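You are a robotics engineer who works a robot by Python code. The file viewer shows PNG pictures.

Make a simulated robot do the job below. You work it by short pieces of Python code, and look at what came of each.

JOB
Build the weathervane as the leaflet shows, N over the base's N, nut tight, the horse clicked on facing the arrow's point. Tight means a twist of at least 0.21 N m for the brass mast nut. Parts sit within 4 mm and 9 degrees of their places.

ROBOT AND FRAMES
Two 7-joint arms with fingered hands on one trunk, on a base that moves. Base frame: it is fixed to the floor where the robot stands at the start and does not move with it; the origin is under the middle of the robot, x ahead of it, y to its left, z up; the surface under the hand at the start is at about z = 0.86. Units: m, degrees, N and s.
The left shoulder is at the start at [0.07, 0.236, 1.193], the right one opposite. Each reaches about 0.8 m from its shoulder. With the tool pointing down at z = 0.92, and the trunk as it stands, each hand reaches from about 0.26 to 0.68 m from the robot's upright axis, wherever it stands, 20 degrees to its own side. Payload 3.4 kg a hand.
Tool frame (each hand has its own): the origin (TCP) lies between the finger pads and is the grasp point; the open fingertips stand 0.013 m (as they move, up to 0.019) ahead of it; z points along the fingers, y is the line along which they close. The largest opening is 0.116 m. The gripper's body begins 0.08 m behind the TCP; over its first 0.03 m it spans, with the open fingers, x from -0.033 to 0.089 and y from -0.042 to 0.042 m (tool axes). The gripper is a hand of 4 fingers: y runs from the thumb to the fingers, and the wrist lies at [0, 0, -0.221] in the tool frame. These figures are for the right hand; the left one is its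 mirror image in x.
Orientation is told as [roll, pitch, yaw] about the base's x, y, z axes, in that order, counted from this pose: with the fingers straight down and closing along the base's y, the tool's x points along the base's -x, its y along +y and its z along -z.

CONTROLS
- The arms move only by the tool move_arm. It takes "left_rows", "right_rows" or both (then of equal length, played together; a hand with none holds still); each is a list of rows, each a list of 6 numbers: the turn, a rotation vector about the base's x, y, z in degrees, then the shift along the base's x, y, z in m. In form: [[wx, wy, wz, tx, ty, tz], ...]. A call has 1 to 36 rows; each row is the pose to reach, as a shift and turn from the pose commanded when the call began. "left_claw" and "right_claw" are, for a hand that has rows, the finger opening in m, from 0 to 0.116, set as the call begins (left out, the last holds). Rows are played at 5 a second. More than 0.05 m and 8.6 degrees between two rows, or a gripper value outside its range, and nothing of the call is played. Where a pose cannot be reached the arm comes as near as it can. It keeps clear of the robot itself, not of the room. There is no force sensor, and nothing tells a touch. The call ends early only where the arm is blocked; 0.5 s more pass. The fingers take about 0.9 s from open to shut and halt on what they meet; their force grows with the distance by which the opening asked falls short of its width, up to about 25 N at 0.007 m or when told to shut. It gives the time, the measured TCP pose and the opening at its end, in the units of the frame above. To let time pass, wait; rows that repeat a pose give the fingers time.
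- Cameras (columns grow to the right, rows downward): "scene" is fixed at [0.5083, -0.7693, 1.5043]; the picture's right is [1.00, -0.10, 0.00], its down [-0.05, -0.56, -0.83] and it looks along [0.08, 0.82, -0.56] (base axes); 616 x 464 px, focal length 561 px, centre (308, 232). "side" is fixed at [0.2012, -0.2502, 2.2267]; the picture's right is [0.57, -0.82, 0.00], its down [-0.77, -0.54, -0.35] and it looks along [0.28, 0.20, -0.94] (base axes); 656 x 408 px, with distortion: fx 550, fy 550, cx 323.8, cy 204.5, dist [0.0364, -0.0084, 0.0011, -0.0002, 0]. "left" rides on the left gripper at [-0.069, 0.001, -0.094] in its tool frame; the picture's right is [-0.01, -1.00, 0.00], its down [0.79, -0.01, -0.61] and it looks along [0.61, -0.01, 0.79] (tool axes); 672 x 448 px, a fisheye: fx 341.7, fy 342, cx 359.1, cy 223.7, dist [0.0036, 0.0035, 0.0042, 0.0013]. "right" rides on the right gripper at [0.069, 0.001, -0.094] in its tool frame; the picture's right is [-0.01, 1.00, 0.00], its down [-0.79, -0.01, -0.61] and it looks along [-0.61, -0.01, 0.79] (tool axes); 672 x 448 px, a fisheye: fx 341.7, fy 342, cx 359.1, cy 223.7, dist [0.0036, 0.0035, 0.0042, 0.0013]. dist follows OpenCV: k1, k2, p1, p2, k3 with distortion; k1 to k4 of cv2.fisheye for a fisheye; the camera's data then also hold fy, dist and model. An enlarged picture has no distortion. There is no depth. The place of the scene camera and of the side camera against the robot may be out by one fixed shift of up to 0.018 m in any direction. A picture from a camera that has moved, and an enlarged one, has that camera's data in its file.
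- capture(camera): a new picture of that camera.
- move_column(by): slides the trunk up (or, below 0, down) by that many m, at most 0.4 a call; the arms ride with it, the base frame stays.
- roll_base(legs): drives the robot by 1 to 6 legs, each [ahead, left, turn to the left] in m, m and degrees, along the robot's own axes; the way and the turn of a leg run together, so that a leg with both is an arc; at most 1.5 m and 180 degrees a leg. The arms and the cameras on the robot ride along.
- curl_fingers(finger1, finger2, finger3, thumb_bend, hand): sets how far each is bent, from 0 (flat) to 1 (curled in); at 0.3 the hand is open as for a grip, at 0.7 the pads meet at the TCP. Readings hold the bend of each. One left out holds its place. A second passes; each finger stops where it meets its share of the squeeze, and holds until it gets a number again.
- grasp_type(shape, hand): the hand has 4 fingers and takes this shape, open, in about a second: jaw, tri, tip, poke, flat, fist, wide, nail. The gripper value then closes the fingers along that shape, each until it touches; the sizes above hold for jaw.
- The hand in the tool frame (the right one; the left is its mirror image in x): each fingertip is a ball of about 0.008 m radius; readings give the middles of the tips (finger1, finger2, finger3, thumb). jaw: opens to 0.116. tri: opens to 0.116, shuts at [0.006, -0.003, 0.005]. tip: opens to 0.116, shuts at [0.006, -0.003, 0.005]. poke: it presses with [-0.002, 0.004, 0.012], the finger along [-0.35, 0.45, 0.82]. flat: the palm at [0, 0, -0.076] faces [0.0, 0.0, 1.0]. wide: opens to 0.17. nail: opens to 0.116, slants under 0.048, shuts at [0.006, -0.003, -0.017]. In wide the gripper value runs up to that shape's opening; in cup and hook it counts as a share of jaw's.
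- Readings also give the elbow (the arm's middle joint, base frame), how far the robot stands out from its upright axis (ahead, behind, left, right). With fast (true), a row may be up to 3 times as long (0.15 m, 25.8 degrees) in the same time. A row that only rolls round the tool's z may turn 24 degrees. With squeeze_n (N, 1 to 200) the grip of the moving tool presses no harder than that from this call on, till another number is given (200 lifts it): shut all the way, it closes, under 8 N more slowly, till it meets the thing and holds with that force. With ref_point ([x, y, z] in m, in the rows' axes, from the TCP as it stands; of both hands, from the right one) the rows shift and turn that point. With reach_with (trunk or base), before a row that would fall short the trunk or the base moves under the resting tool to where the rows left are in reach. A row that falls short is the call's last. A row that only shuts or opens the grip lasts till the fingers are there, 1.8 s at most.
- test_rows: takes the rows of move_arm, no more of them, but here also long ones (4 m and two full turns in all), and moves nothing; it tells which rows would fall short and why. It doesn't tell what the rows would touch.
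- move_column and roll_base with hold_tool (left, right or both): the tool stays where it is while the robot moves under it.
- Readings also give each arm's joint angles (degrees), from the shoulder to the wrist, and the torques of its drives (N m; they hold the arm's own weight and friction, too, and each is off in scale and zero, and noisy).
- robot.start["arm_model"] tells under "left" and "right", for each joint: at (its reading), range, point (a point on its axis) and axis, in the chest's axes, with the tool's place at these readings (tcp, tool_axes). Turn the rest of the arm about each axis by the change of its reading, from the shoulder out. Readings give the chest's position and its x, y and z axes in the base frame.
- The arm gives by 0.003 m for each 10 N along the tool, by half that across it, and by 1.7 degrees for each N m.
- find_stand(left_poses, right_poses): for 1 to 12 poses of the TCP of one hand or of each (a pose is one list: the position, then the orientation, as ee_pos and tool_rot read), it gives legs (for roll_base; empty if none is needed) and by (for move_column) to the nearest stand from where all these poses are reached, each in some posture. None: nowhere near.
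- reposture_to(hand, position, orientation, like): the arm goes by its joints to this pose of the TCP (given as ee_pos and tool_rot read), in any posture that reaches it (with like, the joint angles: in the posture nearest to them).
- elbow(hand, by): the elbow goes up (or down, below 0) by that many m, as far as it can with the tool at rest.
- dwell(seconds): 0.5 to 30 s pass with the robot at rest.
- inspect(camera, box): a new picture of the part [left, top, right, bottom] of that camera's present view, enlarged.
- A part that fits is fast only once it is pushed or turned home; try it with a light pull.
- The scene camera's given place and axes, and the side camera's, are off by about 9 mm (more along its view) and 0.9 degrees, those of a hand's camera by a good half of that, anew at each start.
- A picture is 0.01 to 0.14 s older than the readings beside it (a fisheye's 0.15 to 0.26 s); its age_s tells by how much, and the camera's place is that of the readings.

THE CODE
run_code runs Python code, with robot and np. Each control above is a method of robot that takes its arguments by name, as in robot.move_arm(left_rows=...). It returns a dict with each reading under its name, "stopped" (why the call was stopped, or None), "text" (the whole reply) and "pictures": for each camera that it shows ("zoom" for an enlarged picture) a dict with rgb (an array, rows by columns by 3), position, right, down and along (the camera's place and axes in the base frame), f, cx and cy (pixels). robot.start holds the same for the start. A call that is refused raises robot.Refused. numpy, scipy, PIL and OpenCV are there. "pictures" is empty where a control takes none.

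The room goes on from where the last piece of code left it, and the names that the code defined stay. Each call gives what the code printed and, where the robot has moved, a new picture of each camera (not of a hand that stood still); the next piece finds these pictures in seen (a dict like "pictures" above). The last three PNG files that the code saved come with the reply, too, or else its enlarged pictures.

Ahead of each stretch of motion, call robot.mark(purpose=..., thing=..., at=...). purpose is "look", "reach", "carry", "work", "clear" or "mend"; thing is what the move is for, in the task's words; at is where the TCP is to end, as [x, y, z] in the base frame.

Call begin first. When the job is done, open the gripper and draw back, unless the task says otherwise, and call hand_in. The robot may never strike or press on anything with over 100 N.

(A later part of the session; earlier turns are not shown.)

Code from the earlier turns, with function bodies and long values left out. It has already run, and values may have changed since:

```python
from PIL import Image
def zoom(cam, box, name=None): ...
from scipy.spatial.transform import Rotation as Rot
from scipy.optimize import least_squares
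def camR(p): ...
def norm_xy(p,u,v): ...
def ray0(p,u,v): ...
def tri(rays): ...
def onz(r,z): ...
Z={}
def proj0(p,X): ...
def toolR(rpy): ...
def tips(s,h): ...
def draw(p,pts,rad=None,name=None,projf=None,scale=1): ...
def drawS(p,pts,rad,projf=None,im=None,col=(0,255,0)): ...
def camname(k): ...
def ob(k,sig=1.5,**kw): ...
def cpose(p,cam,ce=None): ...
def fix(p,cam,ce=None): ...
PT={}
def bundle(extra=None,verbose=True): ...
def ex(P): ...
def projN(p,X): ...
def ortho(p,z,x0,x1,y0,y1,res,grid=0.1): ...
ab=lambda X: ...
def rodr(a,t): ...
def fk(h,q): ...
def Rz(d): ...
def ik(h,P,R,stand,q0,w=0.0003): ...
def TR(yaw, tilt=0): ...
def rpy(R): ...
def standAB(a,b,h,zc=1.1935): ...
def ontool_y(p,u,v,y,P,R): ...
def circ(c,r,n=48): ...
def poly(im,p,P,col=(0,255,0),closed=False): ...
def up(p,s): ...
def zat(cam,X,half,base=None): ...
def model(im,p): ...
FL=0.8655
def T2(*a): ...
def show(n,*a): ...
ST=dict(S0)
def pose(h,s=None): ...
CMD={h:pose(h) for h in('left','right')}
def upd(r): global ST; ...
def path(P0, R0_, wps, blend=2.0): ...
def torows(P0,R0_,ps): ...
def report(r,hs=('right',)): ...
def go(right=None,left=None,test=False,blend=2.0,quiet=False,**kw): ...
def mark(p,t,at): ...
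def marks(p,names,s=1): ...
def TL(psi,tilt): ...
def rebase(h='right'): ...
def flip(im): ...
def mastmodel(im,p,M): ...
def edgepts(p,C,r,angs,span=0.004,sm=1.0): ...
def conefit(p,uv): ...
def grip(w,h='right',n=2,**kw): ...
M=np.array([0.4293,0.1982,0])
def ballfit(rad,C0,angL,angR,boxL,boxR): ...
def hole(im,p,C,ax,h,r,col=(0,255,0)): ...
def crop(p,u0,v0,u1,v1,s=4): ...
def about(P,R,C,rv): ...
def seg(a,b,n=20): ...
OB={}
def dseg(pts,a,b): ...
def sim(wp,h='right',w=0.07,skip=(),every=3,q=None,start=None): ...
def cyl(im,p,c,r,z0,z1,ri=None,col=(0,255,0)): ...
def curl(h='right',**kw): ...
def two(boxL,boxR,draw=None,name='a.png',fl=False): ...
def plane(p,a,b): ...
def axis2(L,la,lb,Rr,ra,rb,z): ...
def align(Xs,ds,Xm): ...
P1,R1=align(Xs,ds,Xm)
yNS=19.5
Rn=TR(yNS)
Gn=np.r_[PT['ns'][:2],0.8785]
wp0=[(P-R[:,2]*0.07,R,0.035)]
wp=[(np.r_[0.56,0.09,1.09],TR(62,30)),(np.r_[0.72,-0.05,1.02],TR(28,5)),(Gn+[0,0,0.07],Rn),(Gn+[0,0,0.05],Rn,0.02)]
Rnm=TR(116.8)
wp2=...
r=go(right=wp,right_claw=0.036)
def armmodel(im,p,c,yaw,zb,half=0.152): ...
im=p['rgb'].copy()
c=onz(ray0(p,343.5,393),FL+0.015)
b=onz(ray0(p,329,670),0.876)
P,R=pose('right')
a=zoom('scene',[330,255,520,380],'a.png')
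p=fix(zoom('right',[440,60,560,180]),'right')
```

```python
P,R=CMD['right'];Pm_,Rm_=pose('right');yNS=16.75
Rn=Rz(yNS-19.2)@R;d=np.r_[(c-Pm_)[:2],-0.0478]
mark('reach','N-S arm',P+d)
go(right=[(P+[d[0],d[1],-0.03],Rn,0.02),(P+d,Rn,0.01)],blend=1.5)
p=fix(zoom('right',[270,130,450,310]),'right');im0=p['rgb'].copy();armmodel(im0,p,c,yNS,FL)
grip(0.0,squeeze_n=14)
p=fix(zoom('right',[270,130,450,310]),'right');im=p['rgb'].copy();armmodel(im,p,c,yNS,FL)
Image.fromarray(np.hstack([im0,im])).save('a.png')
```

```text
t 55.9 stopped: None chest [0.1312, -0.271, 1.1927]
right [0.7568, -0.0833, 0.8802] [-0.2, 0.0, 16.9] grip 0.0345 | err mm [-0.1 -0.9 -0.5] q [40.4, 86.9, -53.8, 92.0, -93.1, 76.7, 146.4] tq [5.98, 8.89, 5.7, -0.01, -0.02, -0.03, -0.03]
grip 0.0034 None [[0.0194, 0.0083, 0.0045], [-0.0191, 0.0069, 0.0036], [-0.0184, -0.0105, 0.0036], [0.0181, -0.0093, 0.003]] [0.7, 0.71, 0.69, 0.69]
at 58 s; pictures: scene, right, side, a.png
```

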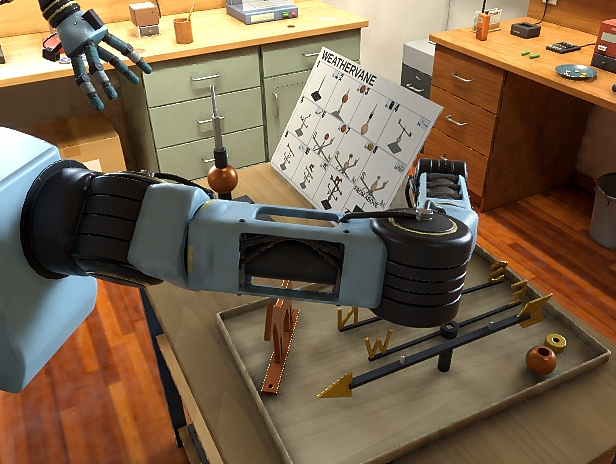

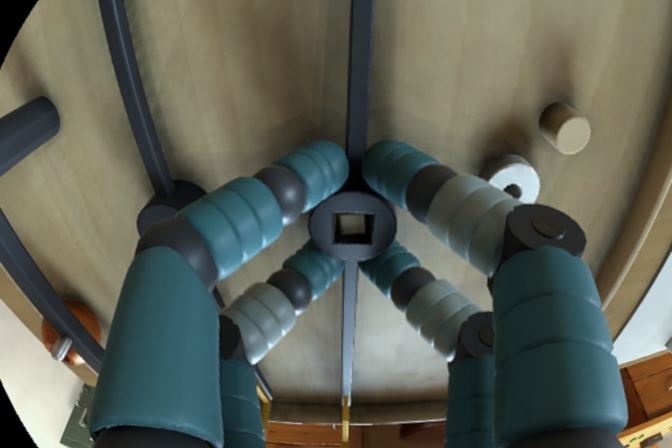

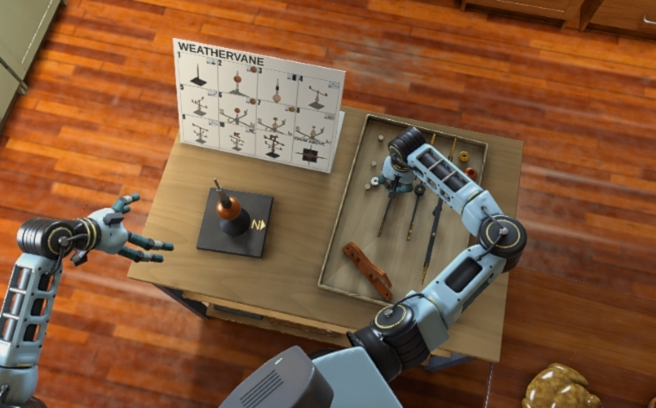

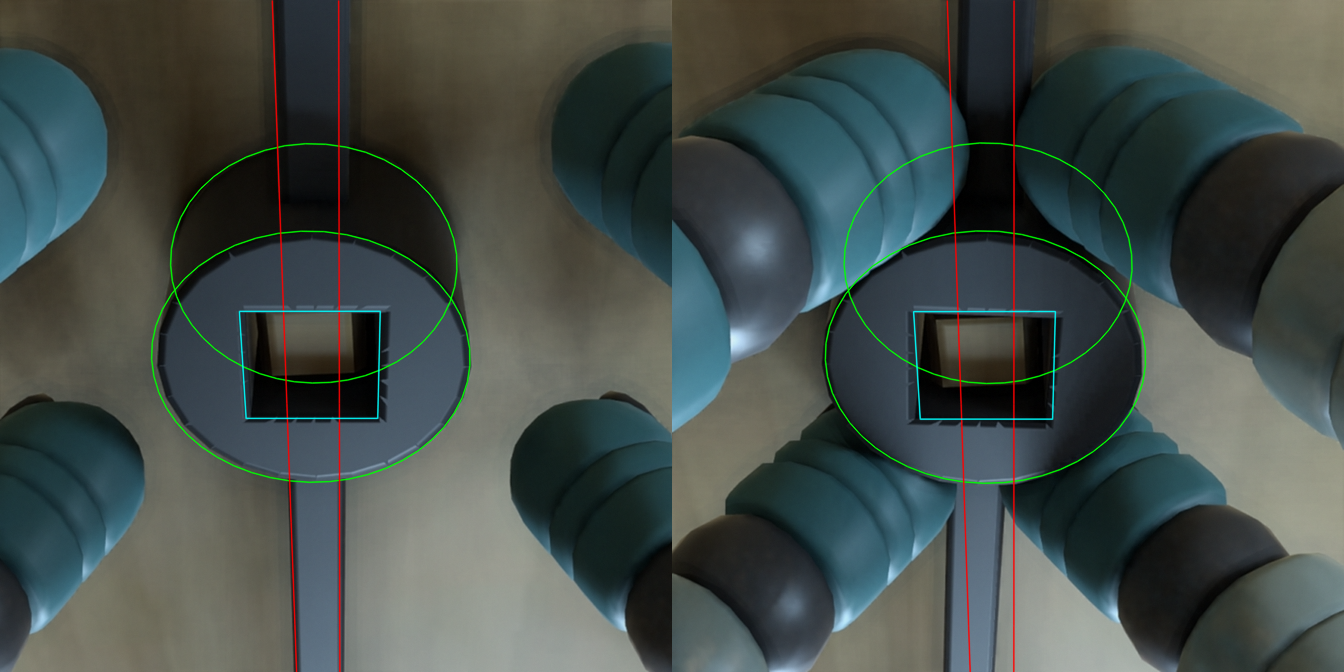

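```python
def intool(p,u,v,zt,h='right'):
    P,R=pose(h);o,d=ray0(p,u,v);o=R.T@(o-P);d=R.T@d;return o+d*(zt-o[2])/d[2]
a=intool(p,995-672,2,0.004);b=intool(p,972-672,670,0.004);hc=intool(p,983-672,366,-0.0005)
dy=np.degrees(np.arctan2((b-a)[1],-(b-a)[0]));print(hc,dy)
P,R=CMD['right'];Rnm=TR(116.8-dy);Pm=M+[0,0,1.186]-Rnm@[hc[0],hc[1],0]
wp=[(P+[0,0,0.04],None,0.016),(np.r_[0.72,-0.06,1.04],TR(24)),(np.r_[0.63,0.02,1.17],TR(62)),(np.r_[0.52,0.115,1.205],TR(104)),(Pm+[0,0,0.014],Rnm),(Pm,Rnm,0.01)]
def sweep(wp,pts,obs):
    worst={}
    for i,(P,R) in enumerate(path(*CMD['right'],wp)):
        W=P+pts@R.T
        for o in obs:
            c=np.linalg.norm(W[:,None]-OB[o][None],axis=2).min()
            if c<worst.get(o,(9,))[0]: worst[o]=(round(float(c),3),i)
    print('load',worst)
OB['lefthand']=np.vstack([tips(ST,'left')])
OB['leaf']=np.vstack([seg(np.array([0.8267,0.1342,1.126])*(1-t)+t*np.array([0.6635,0.5217,1.126]),np.array([0.6887,0.0749,0.866])*(1-t)+t*np.array([0.5255,0.4624,0.866]),25) for t in np.linspace(0,1,30)])
ARM=np.vstack([seg([-0.153,0,0.012],[0.153,0,0.012],30),seg([-0.153,0,-0.04],[-0.12,0,-0.04],4),seg([0.153,0,-0.04],[0.12,0,-0.04],4)])
sweep(wp,ARM,['horse','leaf','mast','lefthand','ew','arrow']);sim(wp,w=0.005,skip=['ns'],every=5);go(right=wp,test=True);
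```

```text
[-0.001   0.0001 -0.0005] -2.5701578521598187
load {'horse': (0.066, 5), 'leaf': (0.05, 8), 'mast': (0.015, 22), 'lefthand': (0.057, 22), 'ew': (0.062, 0), 'arrow': (0.117, 1)}
0 [ 0.757 -0.082  0.885] [ 41.  87. -54.  91. -93.  77. 146.] 0.0 elb [ 0.64 -0.36  1.17]
5 [ 0.73  -0.066  1.008] [ 51.  87. -44.  98. -91.  98. 146.] 0.0 elb [ 0.64 -0.36  1.19]
10 [0.645 0.006 1.148] [111.  68. -85.  93. -80. 114. 130.] 0.0 elb [ 0.64 -0.27  1.24]
15 [0.547 0.092 1.196] [116.  45. -87.  81. -74. 114. 104.] 0.0 elb [ 0.61 -0.18  1.29]
20 [0.432 0.196 1.195] [114.  15. -87.  54. -76. 111.  82.] 0.0 elb [ 0.51 -0.08  1.3 ]
22 [0.43  0.197 1.186] [113.  15. -87.  55. -76. 110.  82.] 0.0 elb [ 0.51 -0.08  1.3 ]
{'horse': (np.float64(0.129), 'cam', 0), 'mast': (np.float64(0.021), 'f-0.0191', 22), 'leaf': (np.float64(0.109), 'f-0.0191', 3), 'arrow': (np.float64(0.058), 'f-0.019-1', 0), 'ew': (np.float64(0.077), 'f0.019-1', 0), 'lefthand': (np.float64(0.116), 'f-0.0191', 22)}
23 rows: every row is in reach
right fingertips at the last pose, as now bent (base frame): [[0.433, 0.177, 1.181], [0.415, 0.21, 1.181], [0.43, 0.218, 1.181], [0.447, 0.186, 1.181]]
at 58 s; pictures: scene, side
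```

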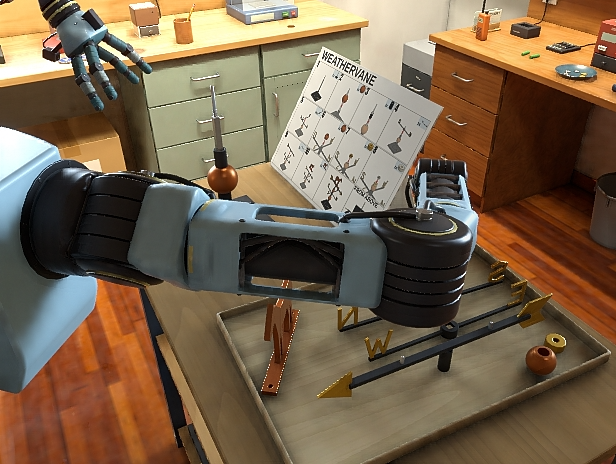

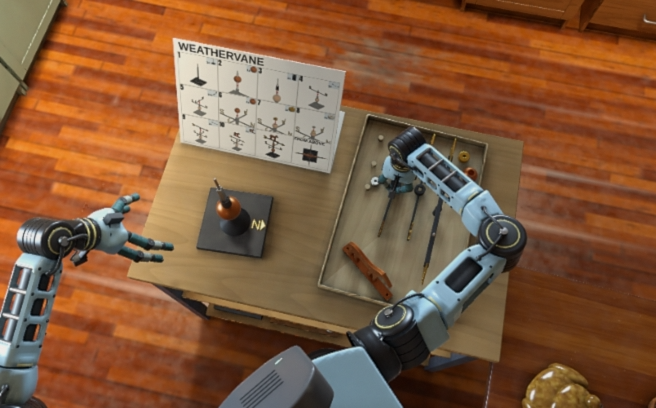

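```python
mark('carry','N-S arm',Pm+[0,0,-0.098])
r=go(right=wp);print(r['right_fingertips'])
L,Rr=two([315,270,405,360],[270,100,450,280])
Lw=fix(zoom('left',[170,250,560,400],'b.png'),'left')
```

```text
t 63.6 stopped: None chest [0.1305, -0.2692, 1.1938]
right [0.4308, 0.1969, 1.1864] [0.1, -0.3, 118.9] grip 0.003 | err mm [ 0.9 -0.5  0.4] q [117.0, 16.6, -94.8, 57.6, -69.5, 105.8, 82.5] tq [13.54, 0.96, 4.79, -1.64, -0.02, -0.03, 0.02]
[[0.019, 0.003, 0.002], [-0.0191, 0.0069, 0.0036], [-0.0187, -0.0087, 0.0038], [0.0189, -0.0055, 0.0031]]
at 64 s; pictures: scene, right, side, a.png, b.png
```

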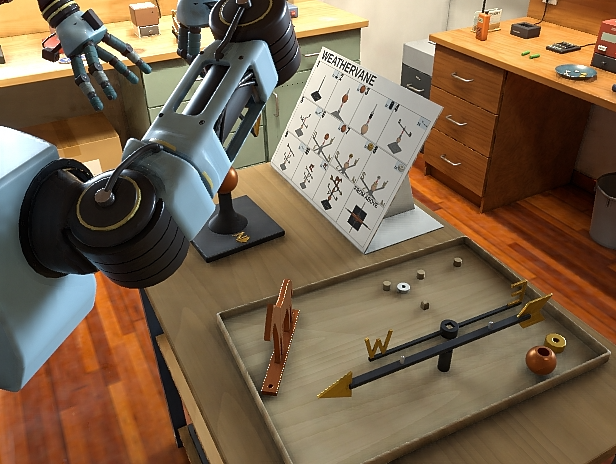

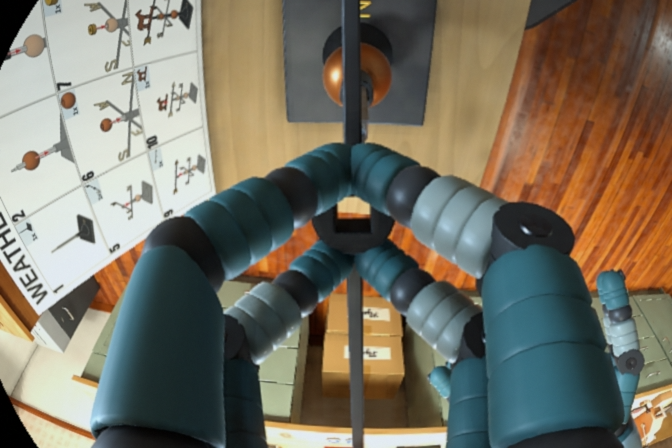

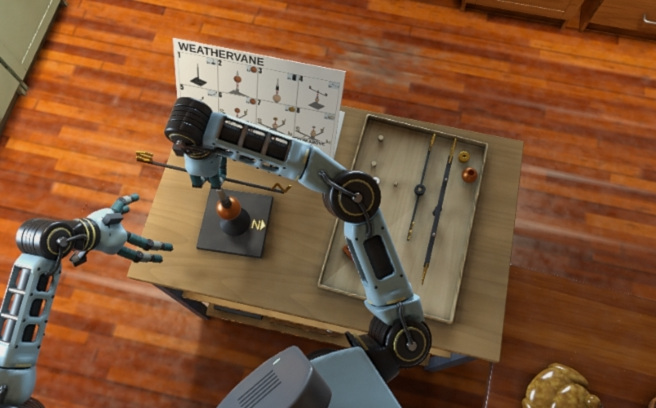

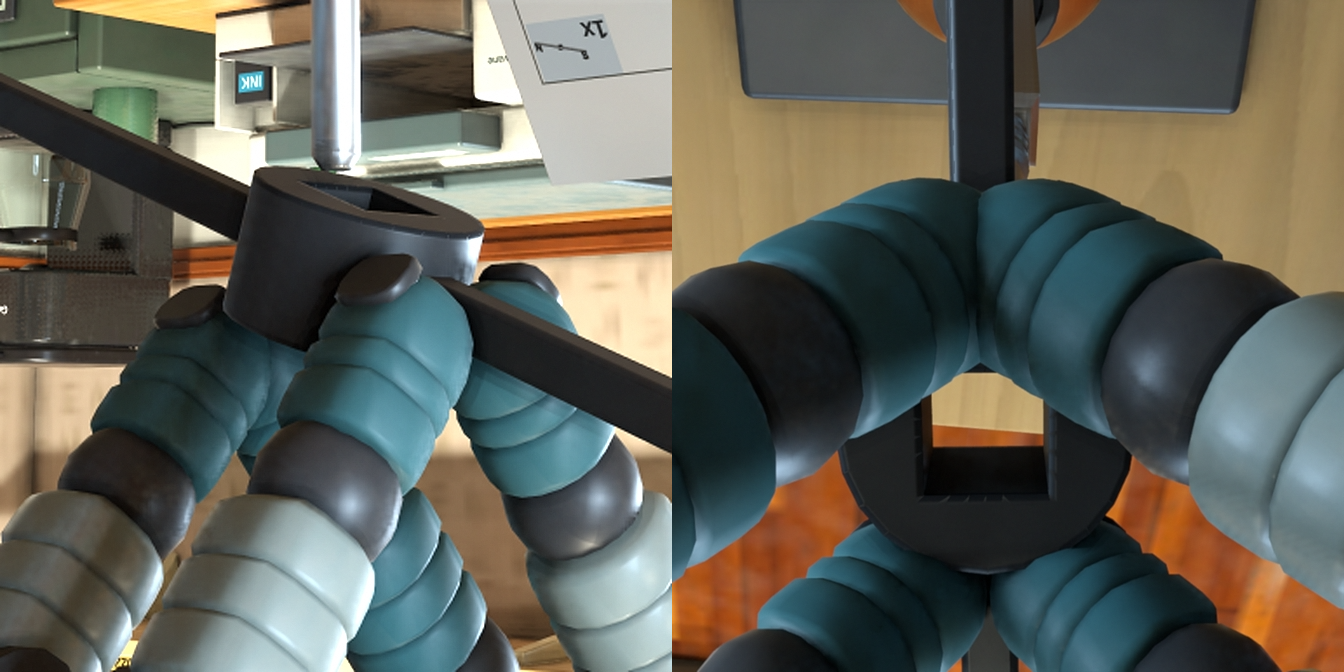

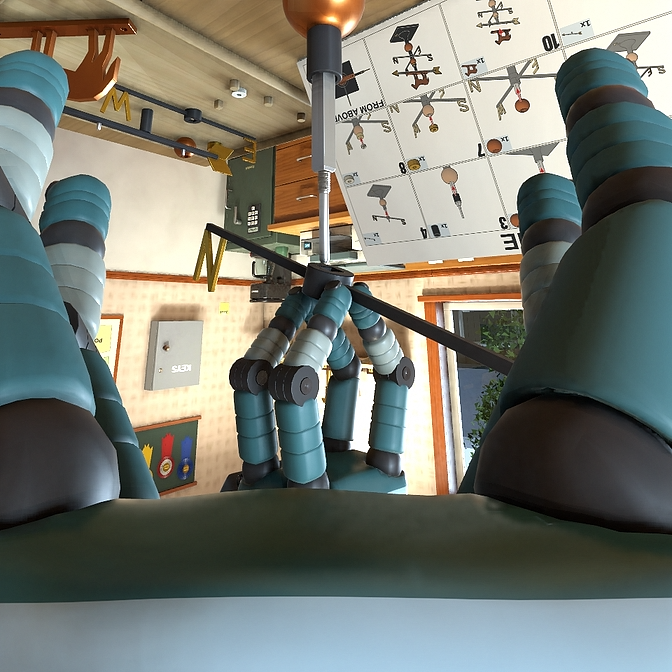

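```python
A=fix(zoom('left',[335,282,385,322]),'left');A2=crop(A,130,200,530,470,3)
B=fix(zoom('right',[310,180,400,270]),'right')
Cc=fix(zoom('side',[125,130,305,215]),'side')
Ln=fix(zoom('left',[195,235,300,330]),'left')
Image.fromarray(A2['rgb']).save('a.png');Image.fromarray(np.hstack([np.clip(B['rgb'].astype(int)*2,0,255).astype(np.uint8),Ln['rgb']])).save('b.png');Cc2=up(Cc,2);Image.fromarray(Cc2['rgb']).save('c.png')
```

```text
at 64 s; pictures: a.png, b.png, c.png
```

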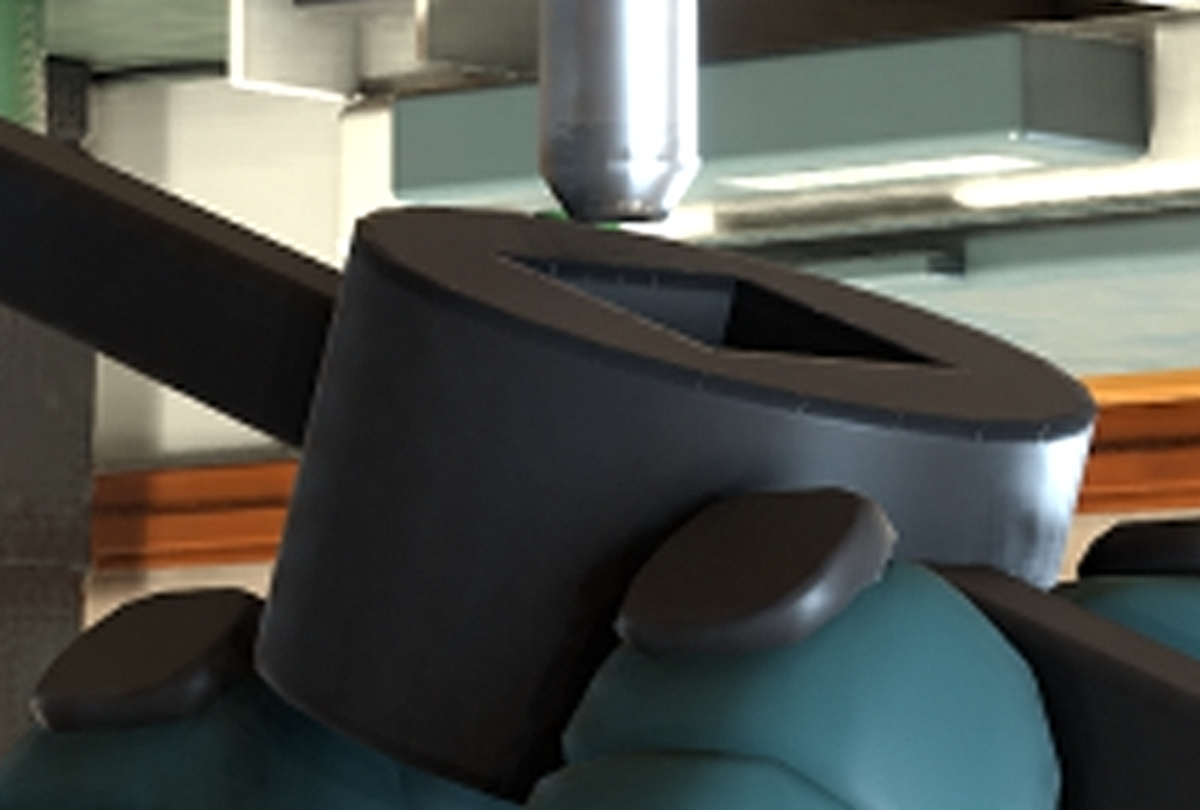

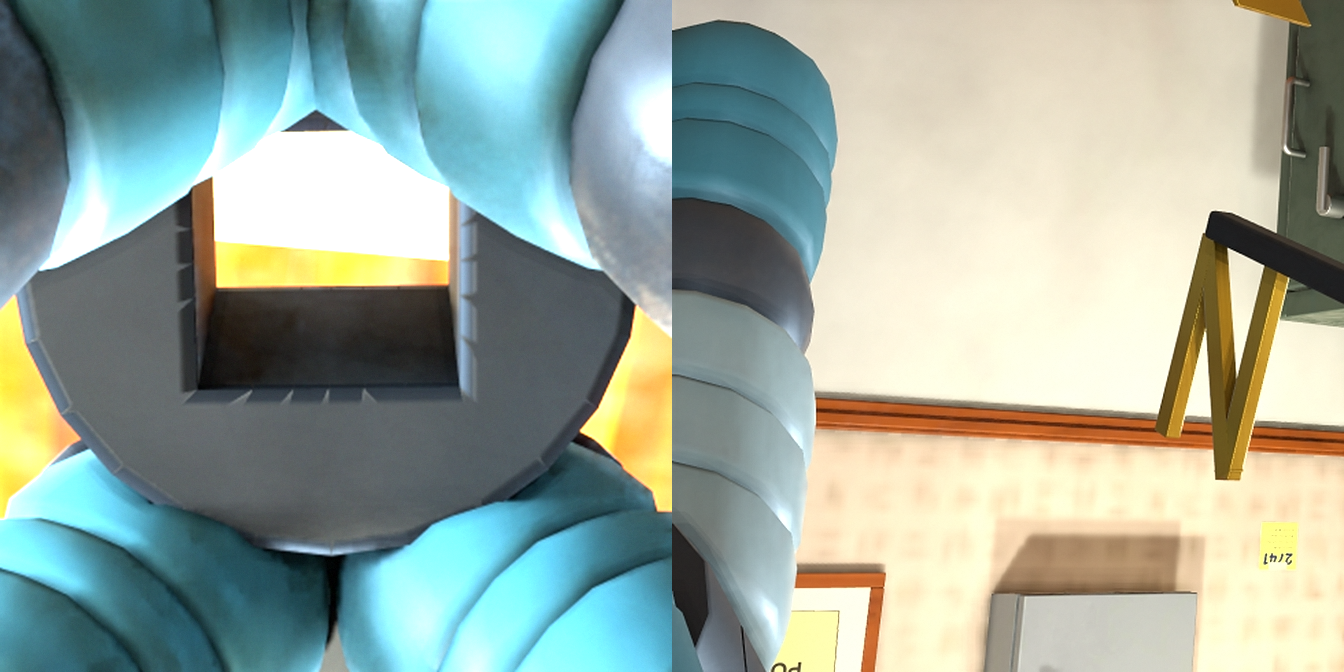

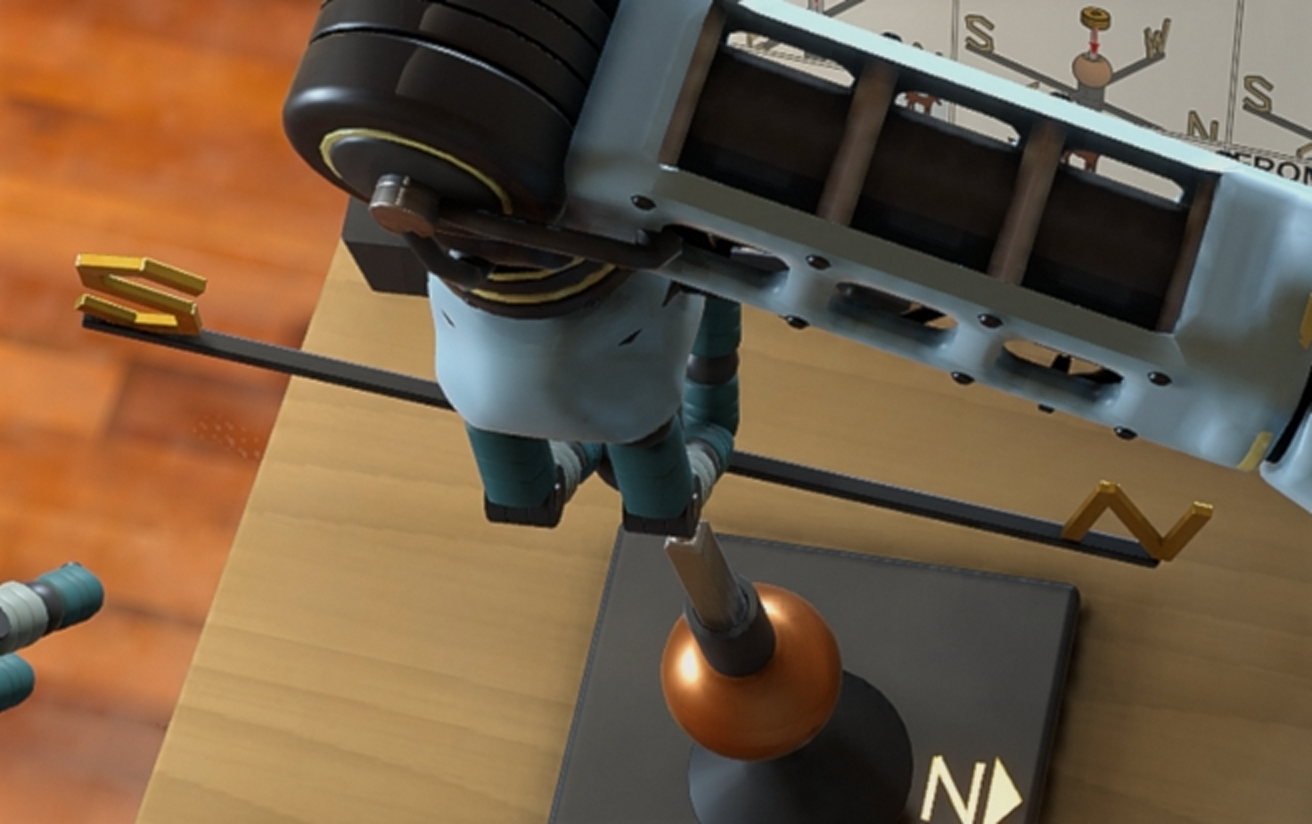

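```python
def fitpose(obs,P0,R0_,lines=(),prior=None):
    def f(x):
        R=Rot.from_rotvec(x[3:]).as_matrix()@R0_;r=[]
        for p,m,uv,s in obs: r+=list((projN(p,x[:3]+R@np.array(m))[0]-uv)/s)
        for p,ma,mb,uv,s in lines:
            a,b=projN(p,[x[:3]+R@np.array(ma),x[:3]+R@np.array(mb)]);d=(b-a)/np.linalg.norm(b-a);r.append((d[0]*(uv[1]-a[1])-d[1]*(uv[0]-a[0]))/s)
        if prior: r+=list(x[3:]/np.radians(prior))
        return np.array(r)
    s=least_squares(f,np.r_[P0,0,0,0],x_scale=[1e-3]*3+[1e-2]*3,loss='soft_l1',f_scale=2)
    print('res',s.fun.round(1));R=Rot.from_rotvec(s.x[3:]).as_matrix()@R0_
    print('pos',s.x[:3],'zyx',Rot.from_matrix(R).as_euler('ZYX',degrees=True),'up',R[:,2]);return s.x[:3],R
cc=0.0066;ci=0.0059
obs=[(A2,[cc,-cc,0],(497,255),6),(A2,[cc,cc,0],(740,275),6),(A2,[-cc,cc,0],(968,371),6),(A2,[-cc,-cc,0],(715,350),6),
(B,[-ci,ci,0.0143],(197,389),12),(B,[-ci,-ci,0.0143],(461,387),12),(B,[-ci,ci,0.0007],(216,289),12),(B,[-ci,-ci,0.0007],(449,286),12),
(Ln,[0.152,0,0.0035],(548,212),6),(Cc2,[0.152,0,0.0075],(1157,560),5),(Cc2,[-0.152,0,0.0075],(84,322),5)]
Pa,Ra=fitpose(obs,M+[0,0,1.165],Rz(-63.2)@Rot.from_euler('y',18,degrees=True).as_matrix())
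P,R=pose('right');print('hub bottom in tool',R.T@(Pa-P),'hub top',R.T@(Pa+Ra[:,2]*0.015-P))
o,d=ray0(A2,618,218);t=((M-o)[:2]@d[:2])/(d[:2]@d[:2]);print('tip by left',o+t*d)
im=Rr['rgb'].copy();mastmodel(im,Rr,M);p=fix(zoom('right',[260,0,460,150]),'right');im2=p['rgb'].copy();mastmodel(im2,p,M)
poly(im2,p,[M+Rz(26.8)@[0.085*a,0.085*b,0.874] for a,b in((1,1),(1,-1),(-1,-1),(-1,1))],(0,255,255),True)
Image.fromarray(np.hstack([im,im2])).save('a.png')
```

```text
res [-3.5 -1.7 -1.1  0.3  0.5  0.5 -0.7 -1.  -1.   2.  -1.5  1.7 -1.6  2.7 -1.6  2.5  0.4 -0.1 -1.3 -2.5  0.7 -1.5]
pos [0.4296 0.2035 1.1643] zyx [-60.5526  19.5584   1.5644] up [ 0.1407 -0.3048  0.9419]
hub bottom in tool [-0.0063 -0.0022  0.0221] hub top [-0.0013 -0.0018  0.0079]
tip by left [0.4297 0.1995 1.1609]
at 64 s; pictures: a.png
```

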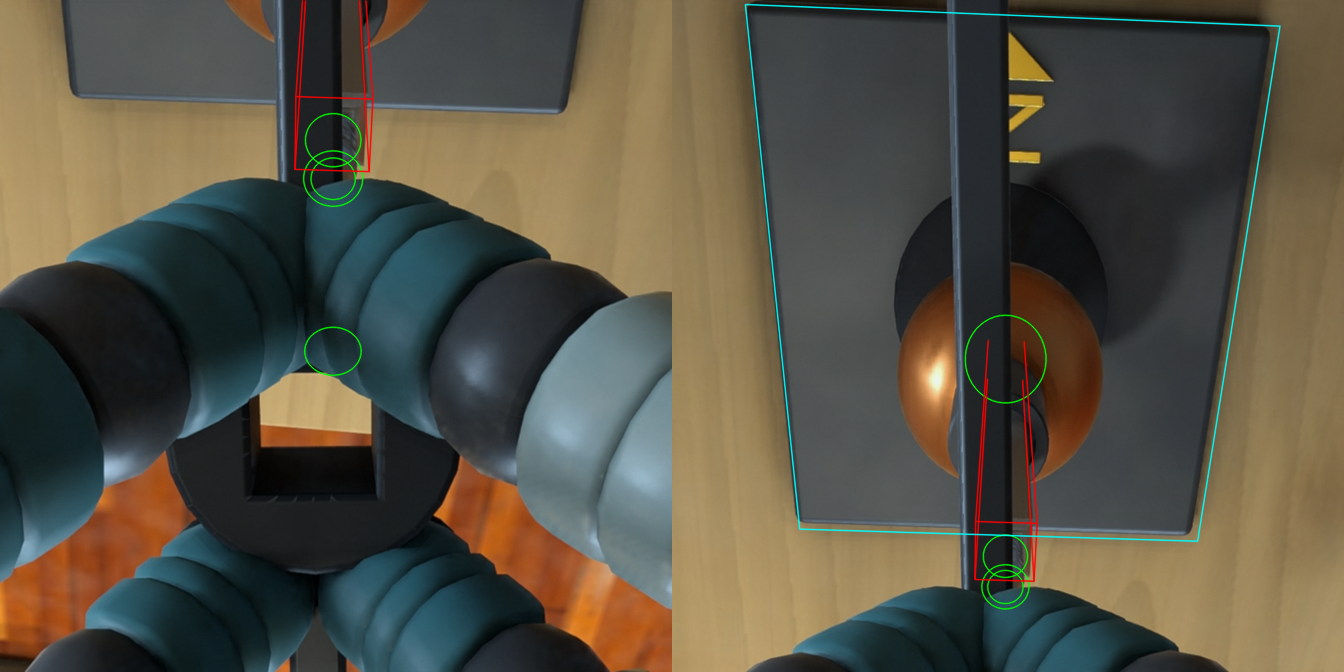

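```python
Xm=np.r_[Pa[:2]-np.array([-0.0011,0.0049]),1.1607]
def armpose(pitch,zb,mid=0.0075,off=(0,0)):
    # hand pose (commanded frame) that gives the arm this pitch, with its hole's middle on the mast axis
    Rt=Rz(-63.2)@Rot.from_euler('y',pitch,degrees=True).as_matrix();Q=Rt@Ra.T
    Pc,Rc=CMD0;Pm_,_=MEAS0
    Pt=np.r_[Xm[:2]+off,zb+mid]-Rt[:,2]*mid
    return Pt+Q@(Pm_-Pa)+(Pc-Pm_),Q@Rc
CMD0=CMD['right'];MEAS0=pose('right')
for pit in(10,7,4,0):
    print('residual pitch',pit)
    wp=[(*armpose(pit,1.168),0.01,5),(*armpose(pit,1.11),0.02),(*armpose(pit,1.075),0.02)]
    go(right=wp,test=True)
```

```text
residual pitch 10
9 rows: every row is in reach
right fingertips at the last pose, as now bent (base frame): [[0.435, 0.178, 1.098], [0.415, 0.21, 1.09], [0.429, 0.217, 1.089], [0.443, 0.182, 1.096]]
residual pitch 7
10 rows: every row is in reach
right fingertips at the last pose, as now bent (base frame): [[0.435, 0.179, 1.099], [0.415, 0.21, 1.089], [0.429, 0.217, 1.088], [0.442, 0.183, 1.098]]
residual pitch 4
10 rows: every row is in reach
right fingertips at the last pose, as now bent (base frame): [[0.435, 0.18, 1.1], [0.415, 0.211, 1.088], [0.429, 0.218, 1.087], [0.442, 0.183, 1.099]]
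residual pitch 0
11 rows: right hand would fall short: row 5, 6, 7 (row 5: joint 3, 6 at its end (1 is at the shoulder); short by 0.003 m and 4.0 degrees; another posture of the arm reaches the last pose; with reach_with the robot looks for a place from which the rows are in reach)
right fingertips at the last pose, as now bent (base frame): [[0.434, 0.181, 1.101], [0.414, 0.211, 1.087], [0.429, 0.218, 1.086], [0.441, 0.185, 1.1]]
at 64 s; pictures: scene, side
```

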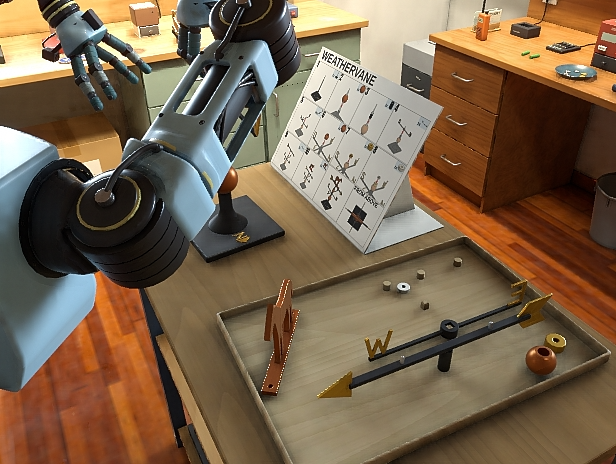

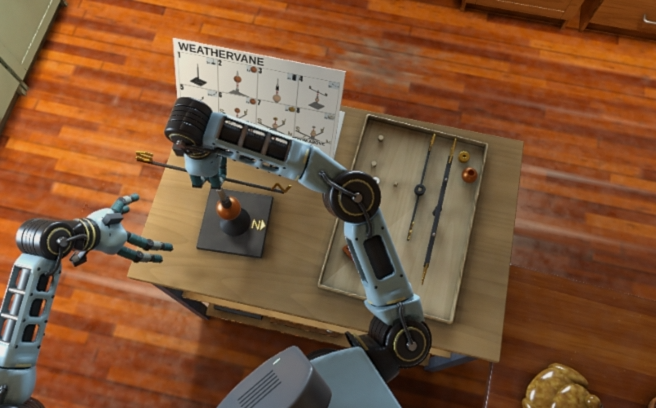

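```python
P1,R1=armpose(6,1.166)
mark('mend','N-S arm (slipped in the grip; levelled by leaning the hand)',P1)
r=go(right=[(P1,R1,0.006,3.5)]);print(r['right_fingertips'])
A=fix(zoom('left',[335,282,385,322]),'left');A2=crop(A,130,200,530,470,3)
B=fix(zoom('right',[290,110,420,270]),'right')
Cc2=up(fix(zoom('side',[125,130,305,215]),'side'),2)
Ln=fix(zoom('left',[195,235,300,330]),'left')
Image.fromarray(A2['rgb']).save('a.png');Image.fromarray(np.hstack([np.clip(B['rgb'].astype(int)*1.6,0,255).astype(np.uint8),Ln['rgb']])).save('b.png');Image.fromarray(Cc2['rgb']).save('c.png')
```

```text
t 65.6 stopped: None chest [0.131, -0.2694, 1.1924]
right [0.4296, 0.202, 1.1893] [1.4, 13.0, 117.1] grip 0.0 | err mm [1.1 3.8 0.7] q [121.3, -9.1, -138.2, 21.0, -36.3, 115.4, 63.2] tq [14.2, 2.18, 1.25, -4.09, -0.16, 0.18, 0.03]
[[0.0197, 0.0055, 0.0042], [-0.0189, 0.0047, 0.0045], [-0.0188, -0.0083, 0.0045], [0.0185, -0.0059, 0.0051]]
at 66 s; pictures: scene, right, side, a.png, b.png, c.png
```

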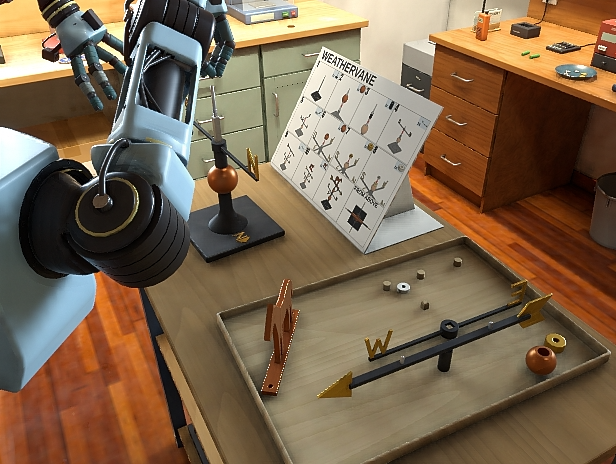

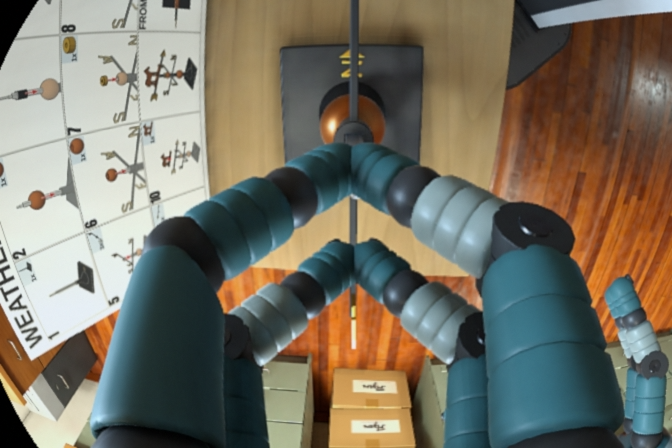

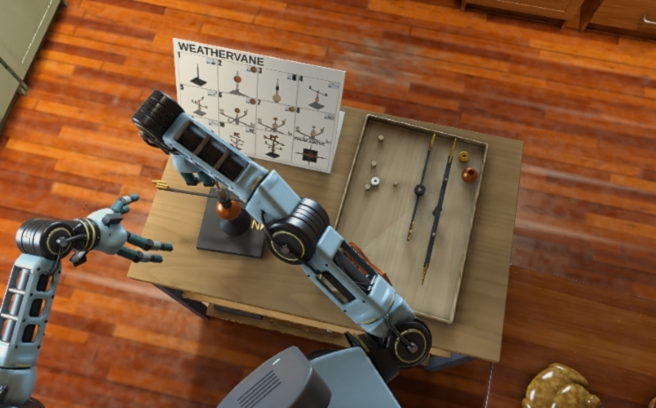

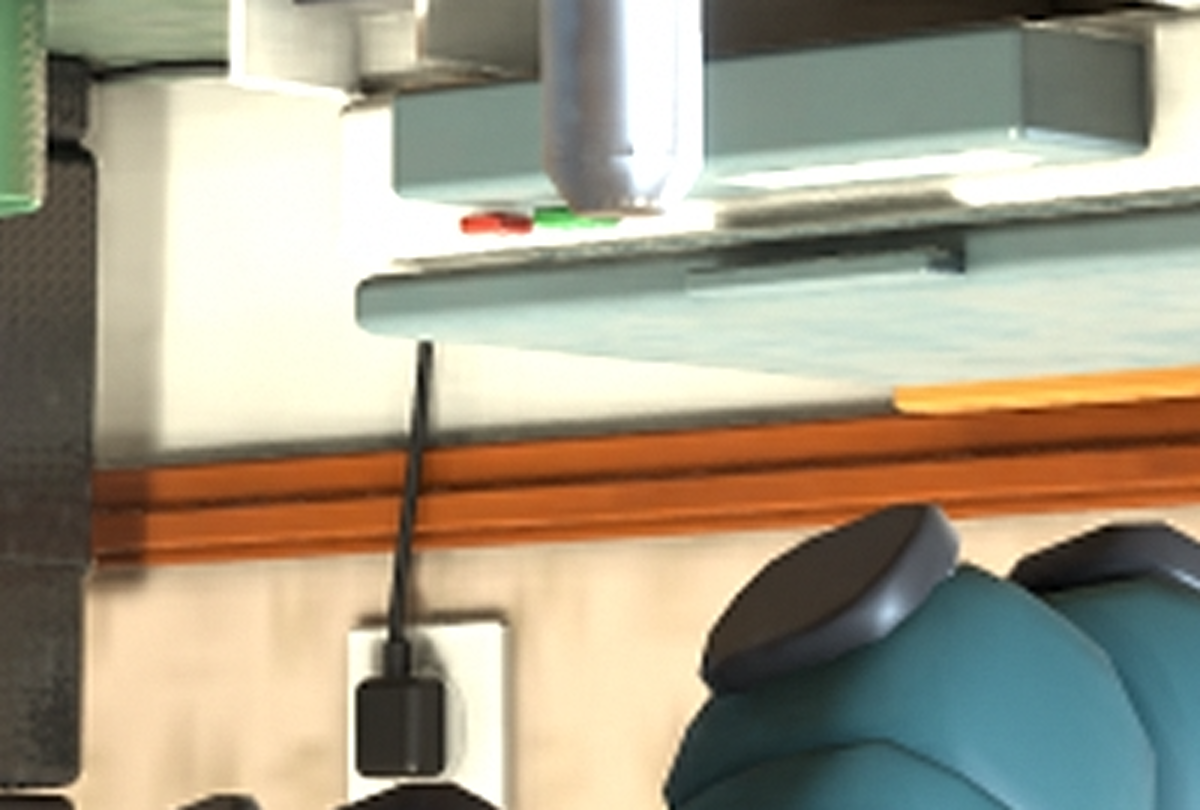

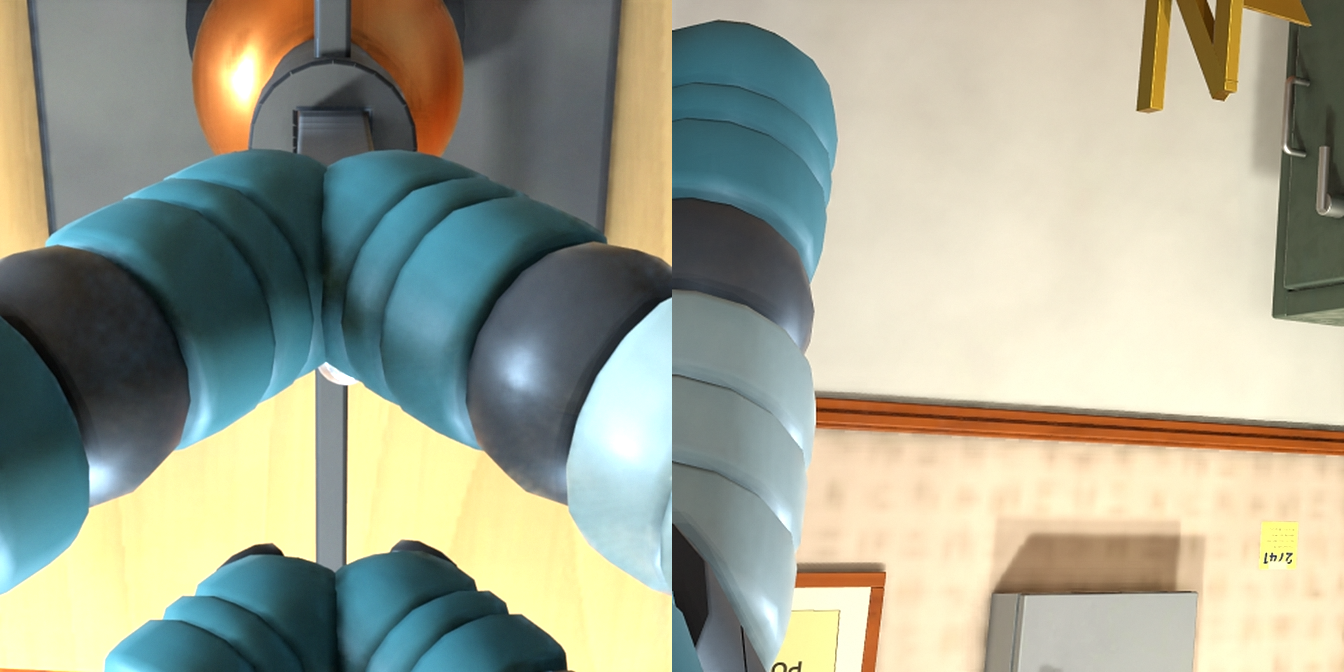

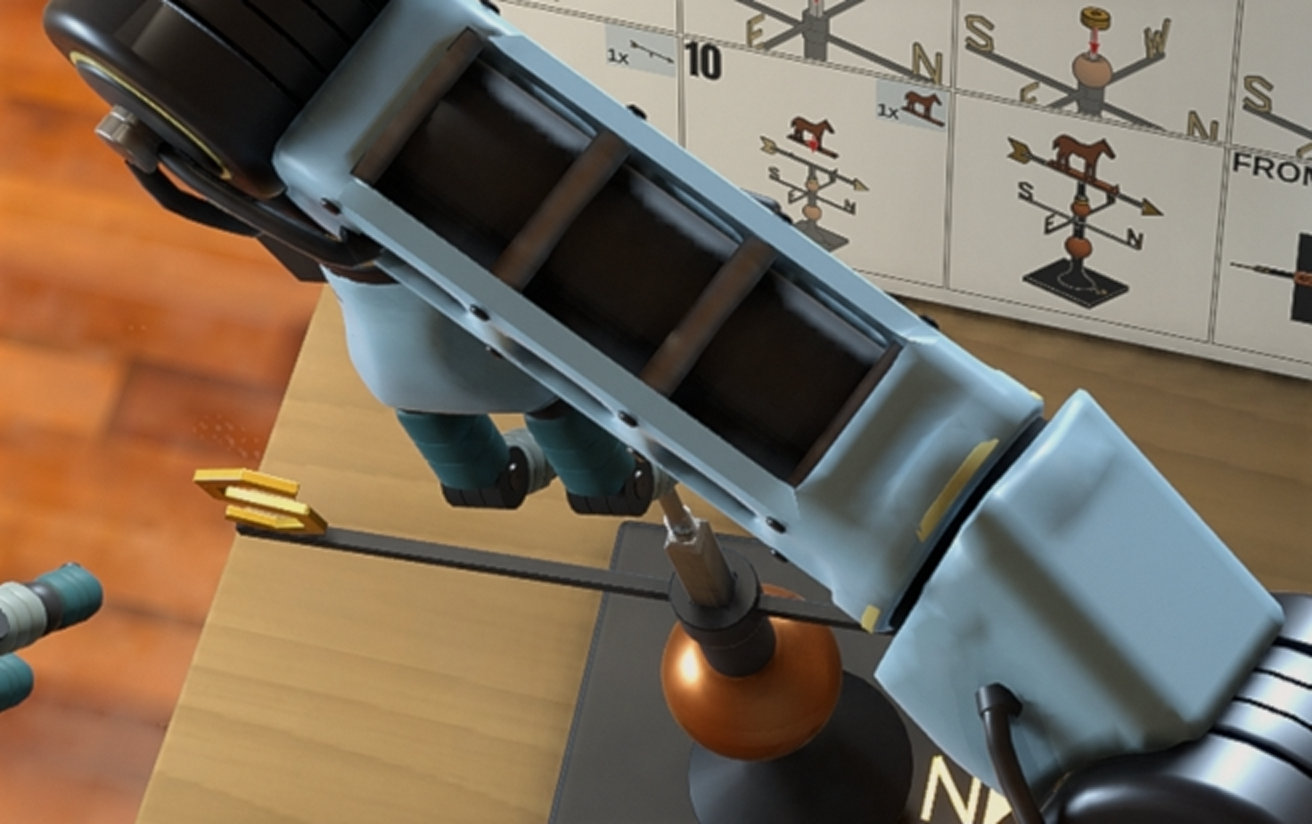

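```python
a=zoom('left',[305,110,415,220]);b=fix(zoom('left',[255,0,465,150]),'left');imb=marks(b,['Ntip','Nfar','Nnear'])
Image.fromarray(np.hstack([a['rgb'],imb])).save('a.png')
z=zoom('scene',[170,100,310,270],'b.png')
def zlev(p,u,v):
    o,d=ray0(p,u,v);t=((M-o)[:2]@d[:2])/(d[:2]@d[:2]);return (o+t*d)
La=fix(a,'left')
```

```text
Ntip [202.2 368.6]; Nfar [243.2 373. ]; Nnear [193.  336.5];
at 66 s; pictures: a.png, b.png
```

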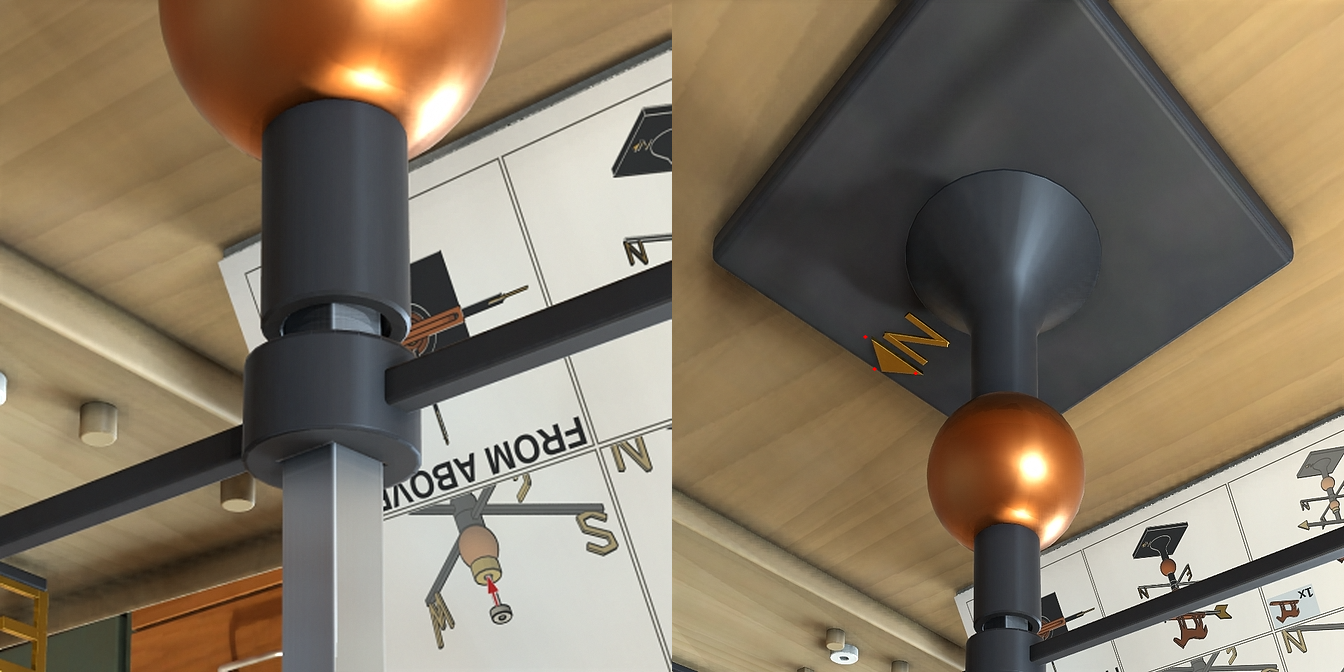

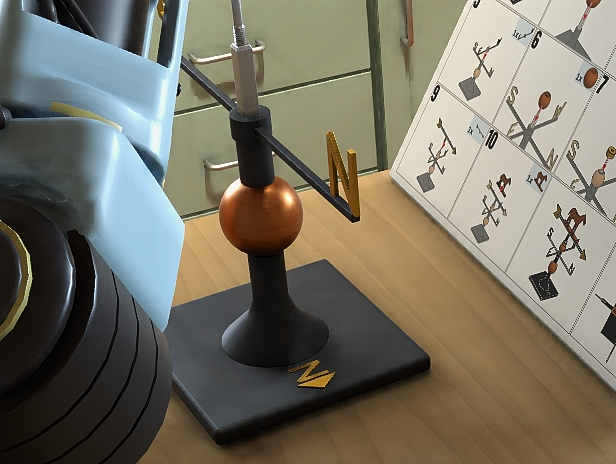

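```python
def nearz(p,v,r,u=335):
    o,d=ray0(p,u,v);dist=np.linalg.norm((M-o)[:2])-r;return (o+d*dist/np.linalg.norm(d[:2]))[2]
print('sleeve bottom',nearz(La,99,0.0118),'sleeve top',nearz(La,290,0.0118),'hub bottom',nearz(La,332,0.014),'hub top',nearz(La,428,0.014))
# same for the reference picture of the bare mast
print('tip now',zlev(A2,622,213),'collar',nearz(fix(Z['lf2b'],'left'),391,0.0125))
Sc=fix(z,'scene');print('N end',tri([ray0(Sc,357,219),ray0(fix(zoom('left',[150,120,330,270]),'left'),0,0)])[0] if False else '')
Lb=fix(zoom('left',[170,110,560,270],'a.png'),'left')
uN=np.array([np.cos(np.radians(-63.2)),np.sin(np.radians(-63.2)),0])
def onplane(r,P0,n): o,d=r;return o+d*((P0-o)@n)/(d@n)
nE=np.cross(uN,[0,0,1])
print('S end (side)',onplane(ray0(Cc2,238,530),M,nE))
Rp=TR(82,48);PIN=np.array([0.019,0,0.005])
def pinchpose(z,R=Rp,c=None): return np.r_[(M if c is None else c)[:2],z]-R@PIN
OB['nsM']=np.vstack([seg(M+uN*0.02+[0,0,1.052],M+uN*0.152+[0,0,1.052]),seg(M-uN*0.02+[0,0,1.052],M-uN*0.152+[0,0,1.052])]+[seg(M+s*uN*r_+[0,0,1.05],M+s*uN*r_+[0,0,1.10],6) for s in(1,-1) for r_ in(0.12,0.135,0.15)])
wp=[(M+[0.003,-0.004,1.20],TR(105,8),0.02),(pinchpose(1.175),Rp),(pinchpose(1.075),Rp,0.025)]
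sim(wp+[(pinchpose(1.058),Rp)],w=0.017,skip=['ns']);go(right=wp,test=True);
```

```text
sleeve bottom 1.0052732077603848 sleeve top 1.039064059917304 hub bottom 1.0473683369090454 hub top 1.0631733170642899
tip now [0.4298 0.1997 1.1605] collar 0.9480818794712569
N end 
S end (side) [0.3597 0.336  1.0477]
0 [0.429 0.198 1.19 ] [ 122.   -7. -138.   24.  -36.  113.   65.] 0.0 elb [ 0.41 -0.05  1.32]
3 [0.432 0.195 1.198] [ 140.   11. -136.   64.  -33.   85.   84.] 0.0 elb [ 0.48 -0.13  1.39]
6 [0.432 0.2   1.197] [ 154.   20. -141.   90.  -39.   56.  103.] 0.0 elb [ 0.5  -0.19  1.42]
9 [0.431 0.206 1.19 ] [ 162.   23. -146.  110.  -67.   33.  141.] 0.0 elb [ 0.5  -0.23  1.43]
12 [0.431 0.207 1.128] [ 154.   25. -146.  118.  -98.   30.  169.] 0.0 elb [ 0.52 -0.21  1.41]
15 [0.431 0.207 1.075] [ 129.   40. -127.  120. -119.   48.  171.] 0.0 elb [ 0.59 -0.18  1.32]
{'horse': (np.float64(0.194), 'upper', 15), 'mast': (np.float64(0.008), 'f0.0191', 15), 'leaf': (np.float64(0.238), 'f0.019-1', 15), 'arrow': (np.float64(0.288), 'upper', 15), 'ew': (np.float64(0.327), 'upper', 15), 'lefthand': (np.float64(0.097), 'f0.0191', 11), 'nsM': (np.float64(0.009), 'f0.019-1', 15)}
16 rows: every row is in reach
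right fingertips at the last pose, as now bent (base frame): [[0.424, 0.198, 1.074], [0.428, 0.224, 1.102], [0.441, 0.221, 1.103], [0.436, 0.197, 1.074]]
at 66 s; pictures: scene, side, a.png
```

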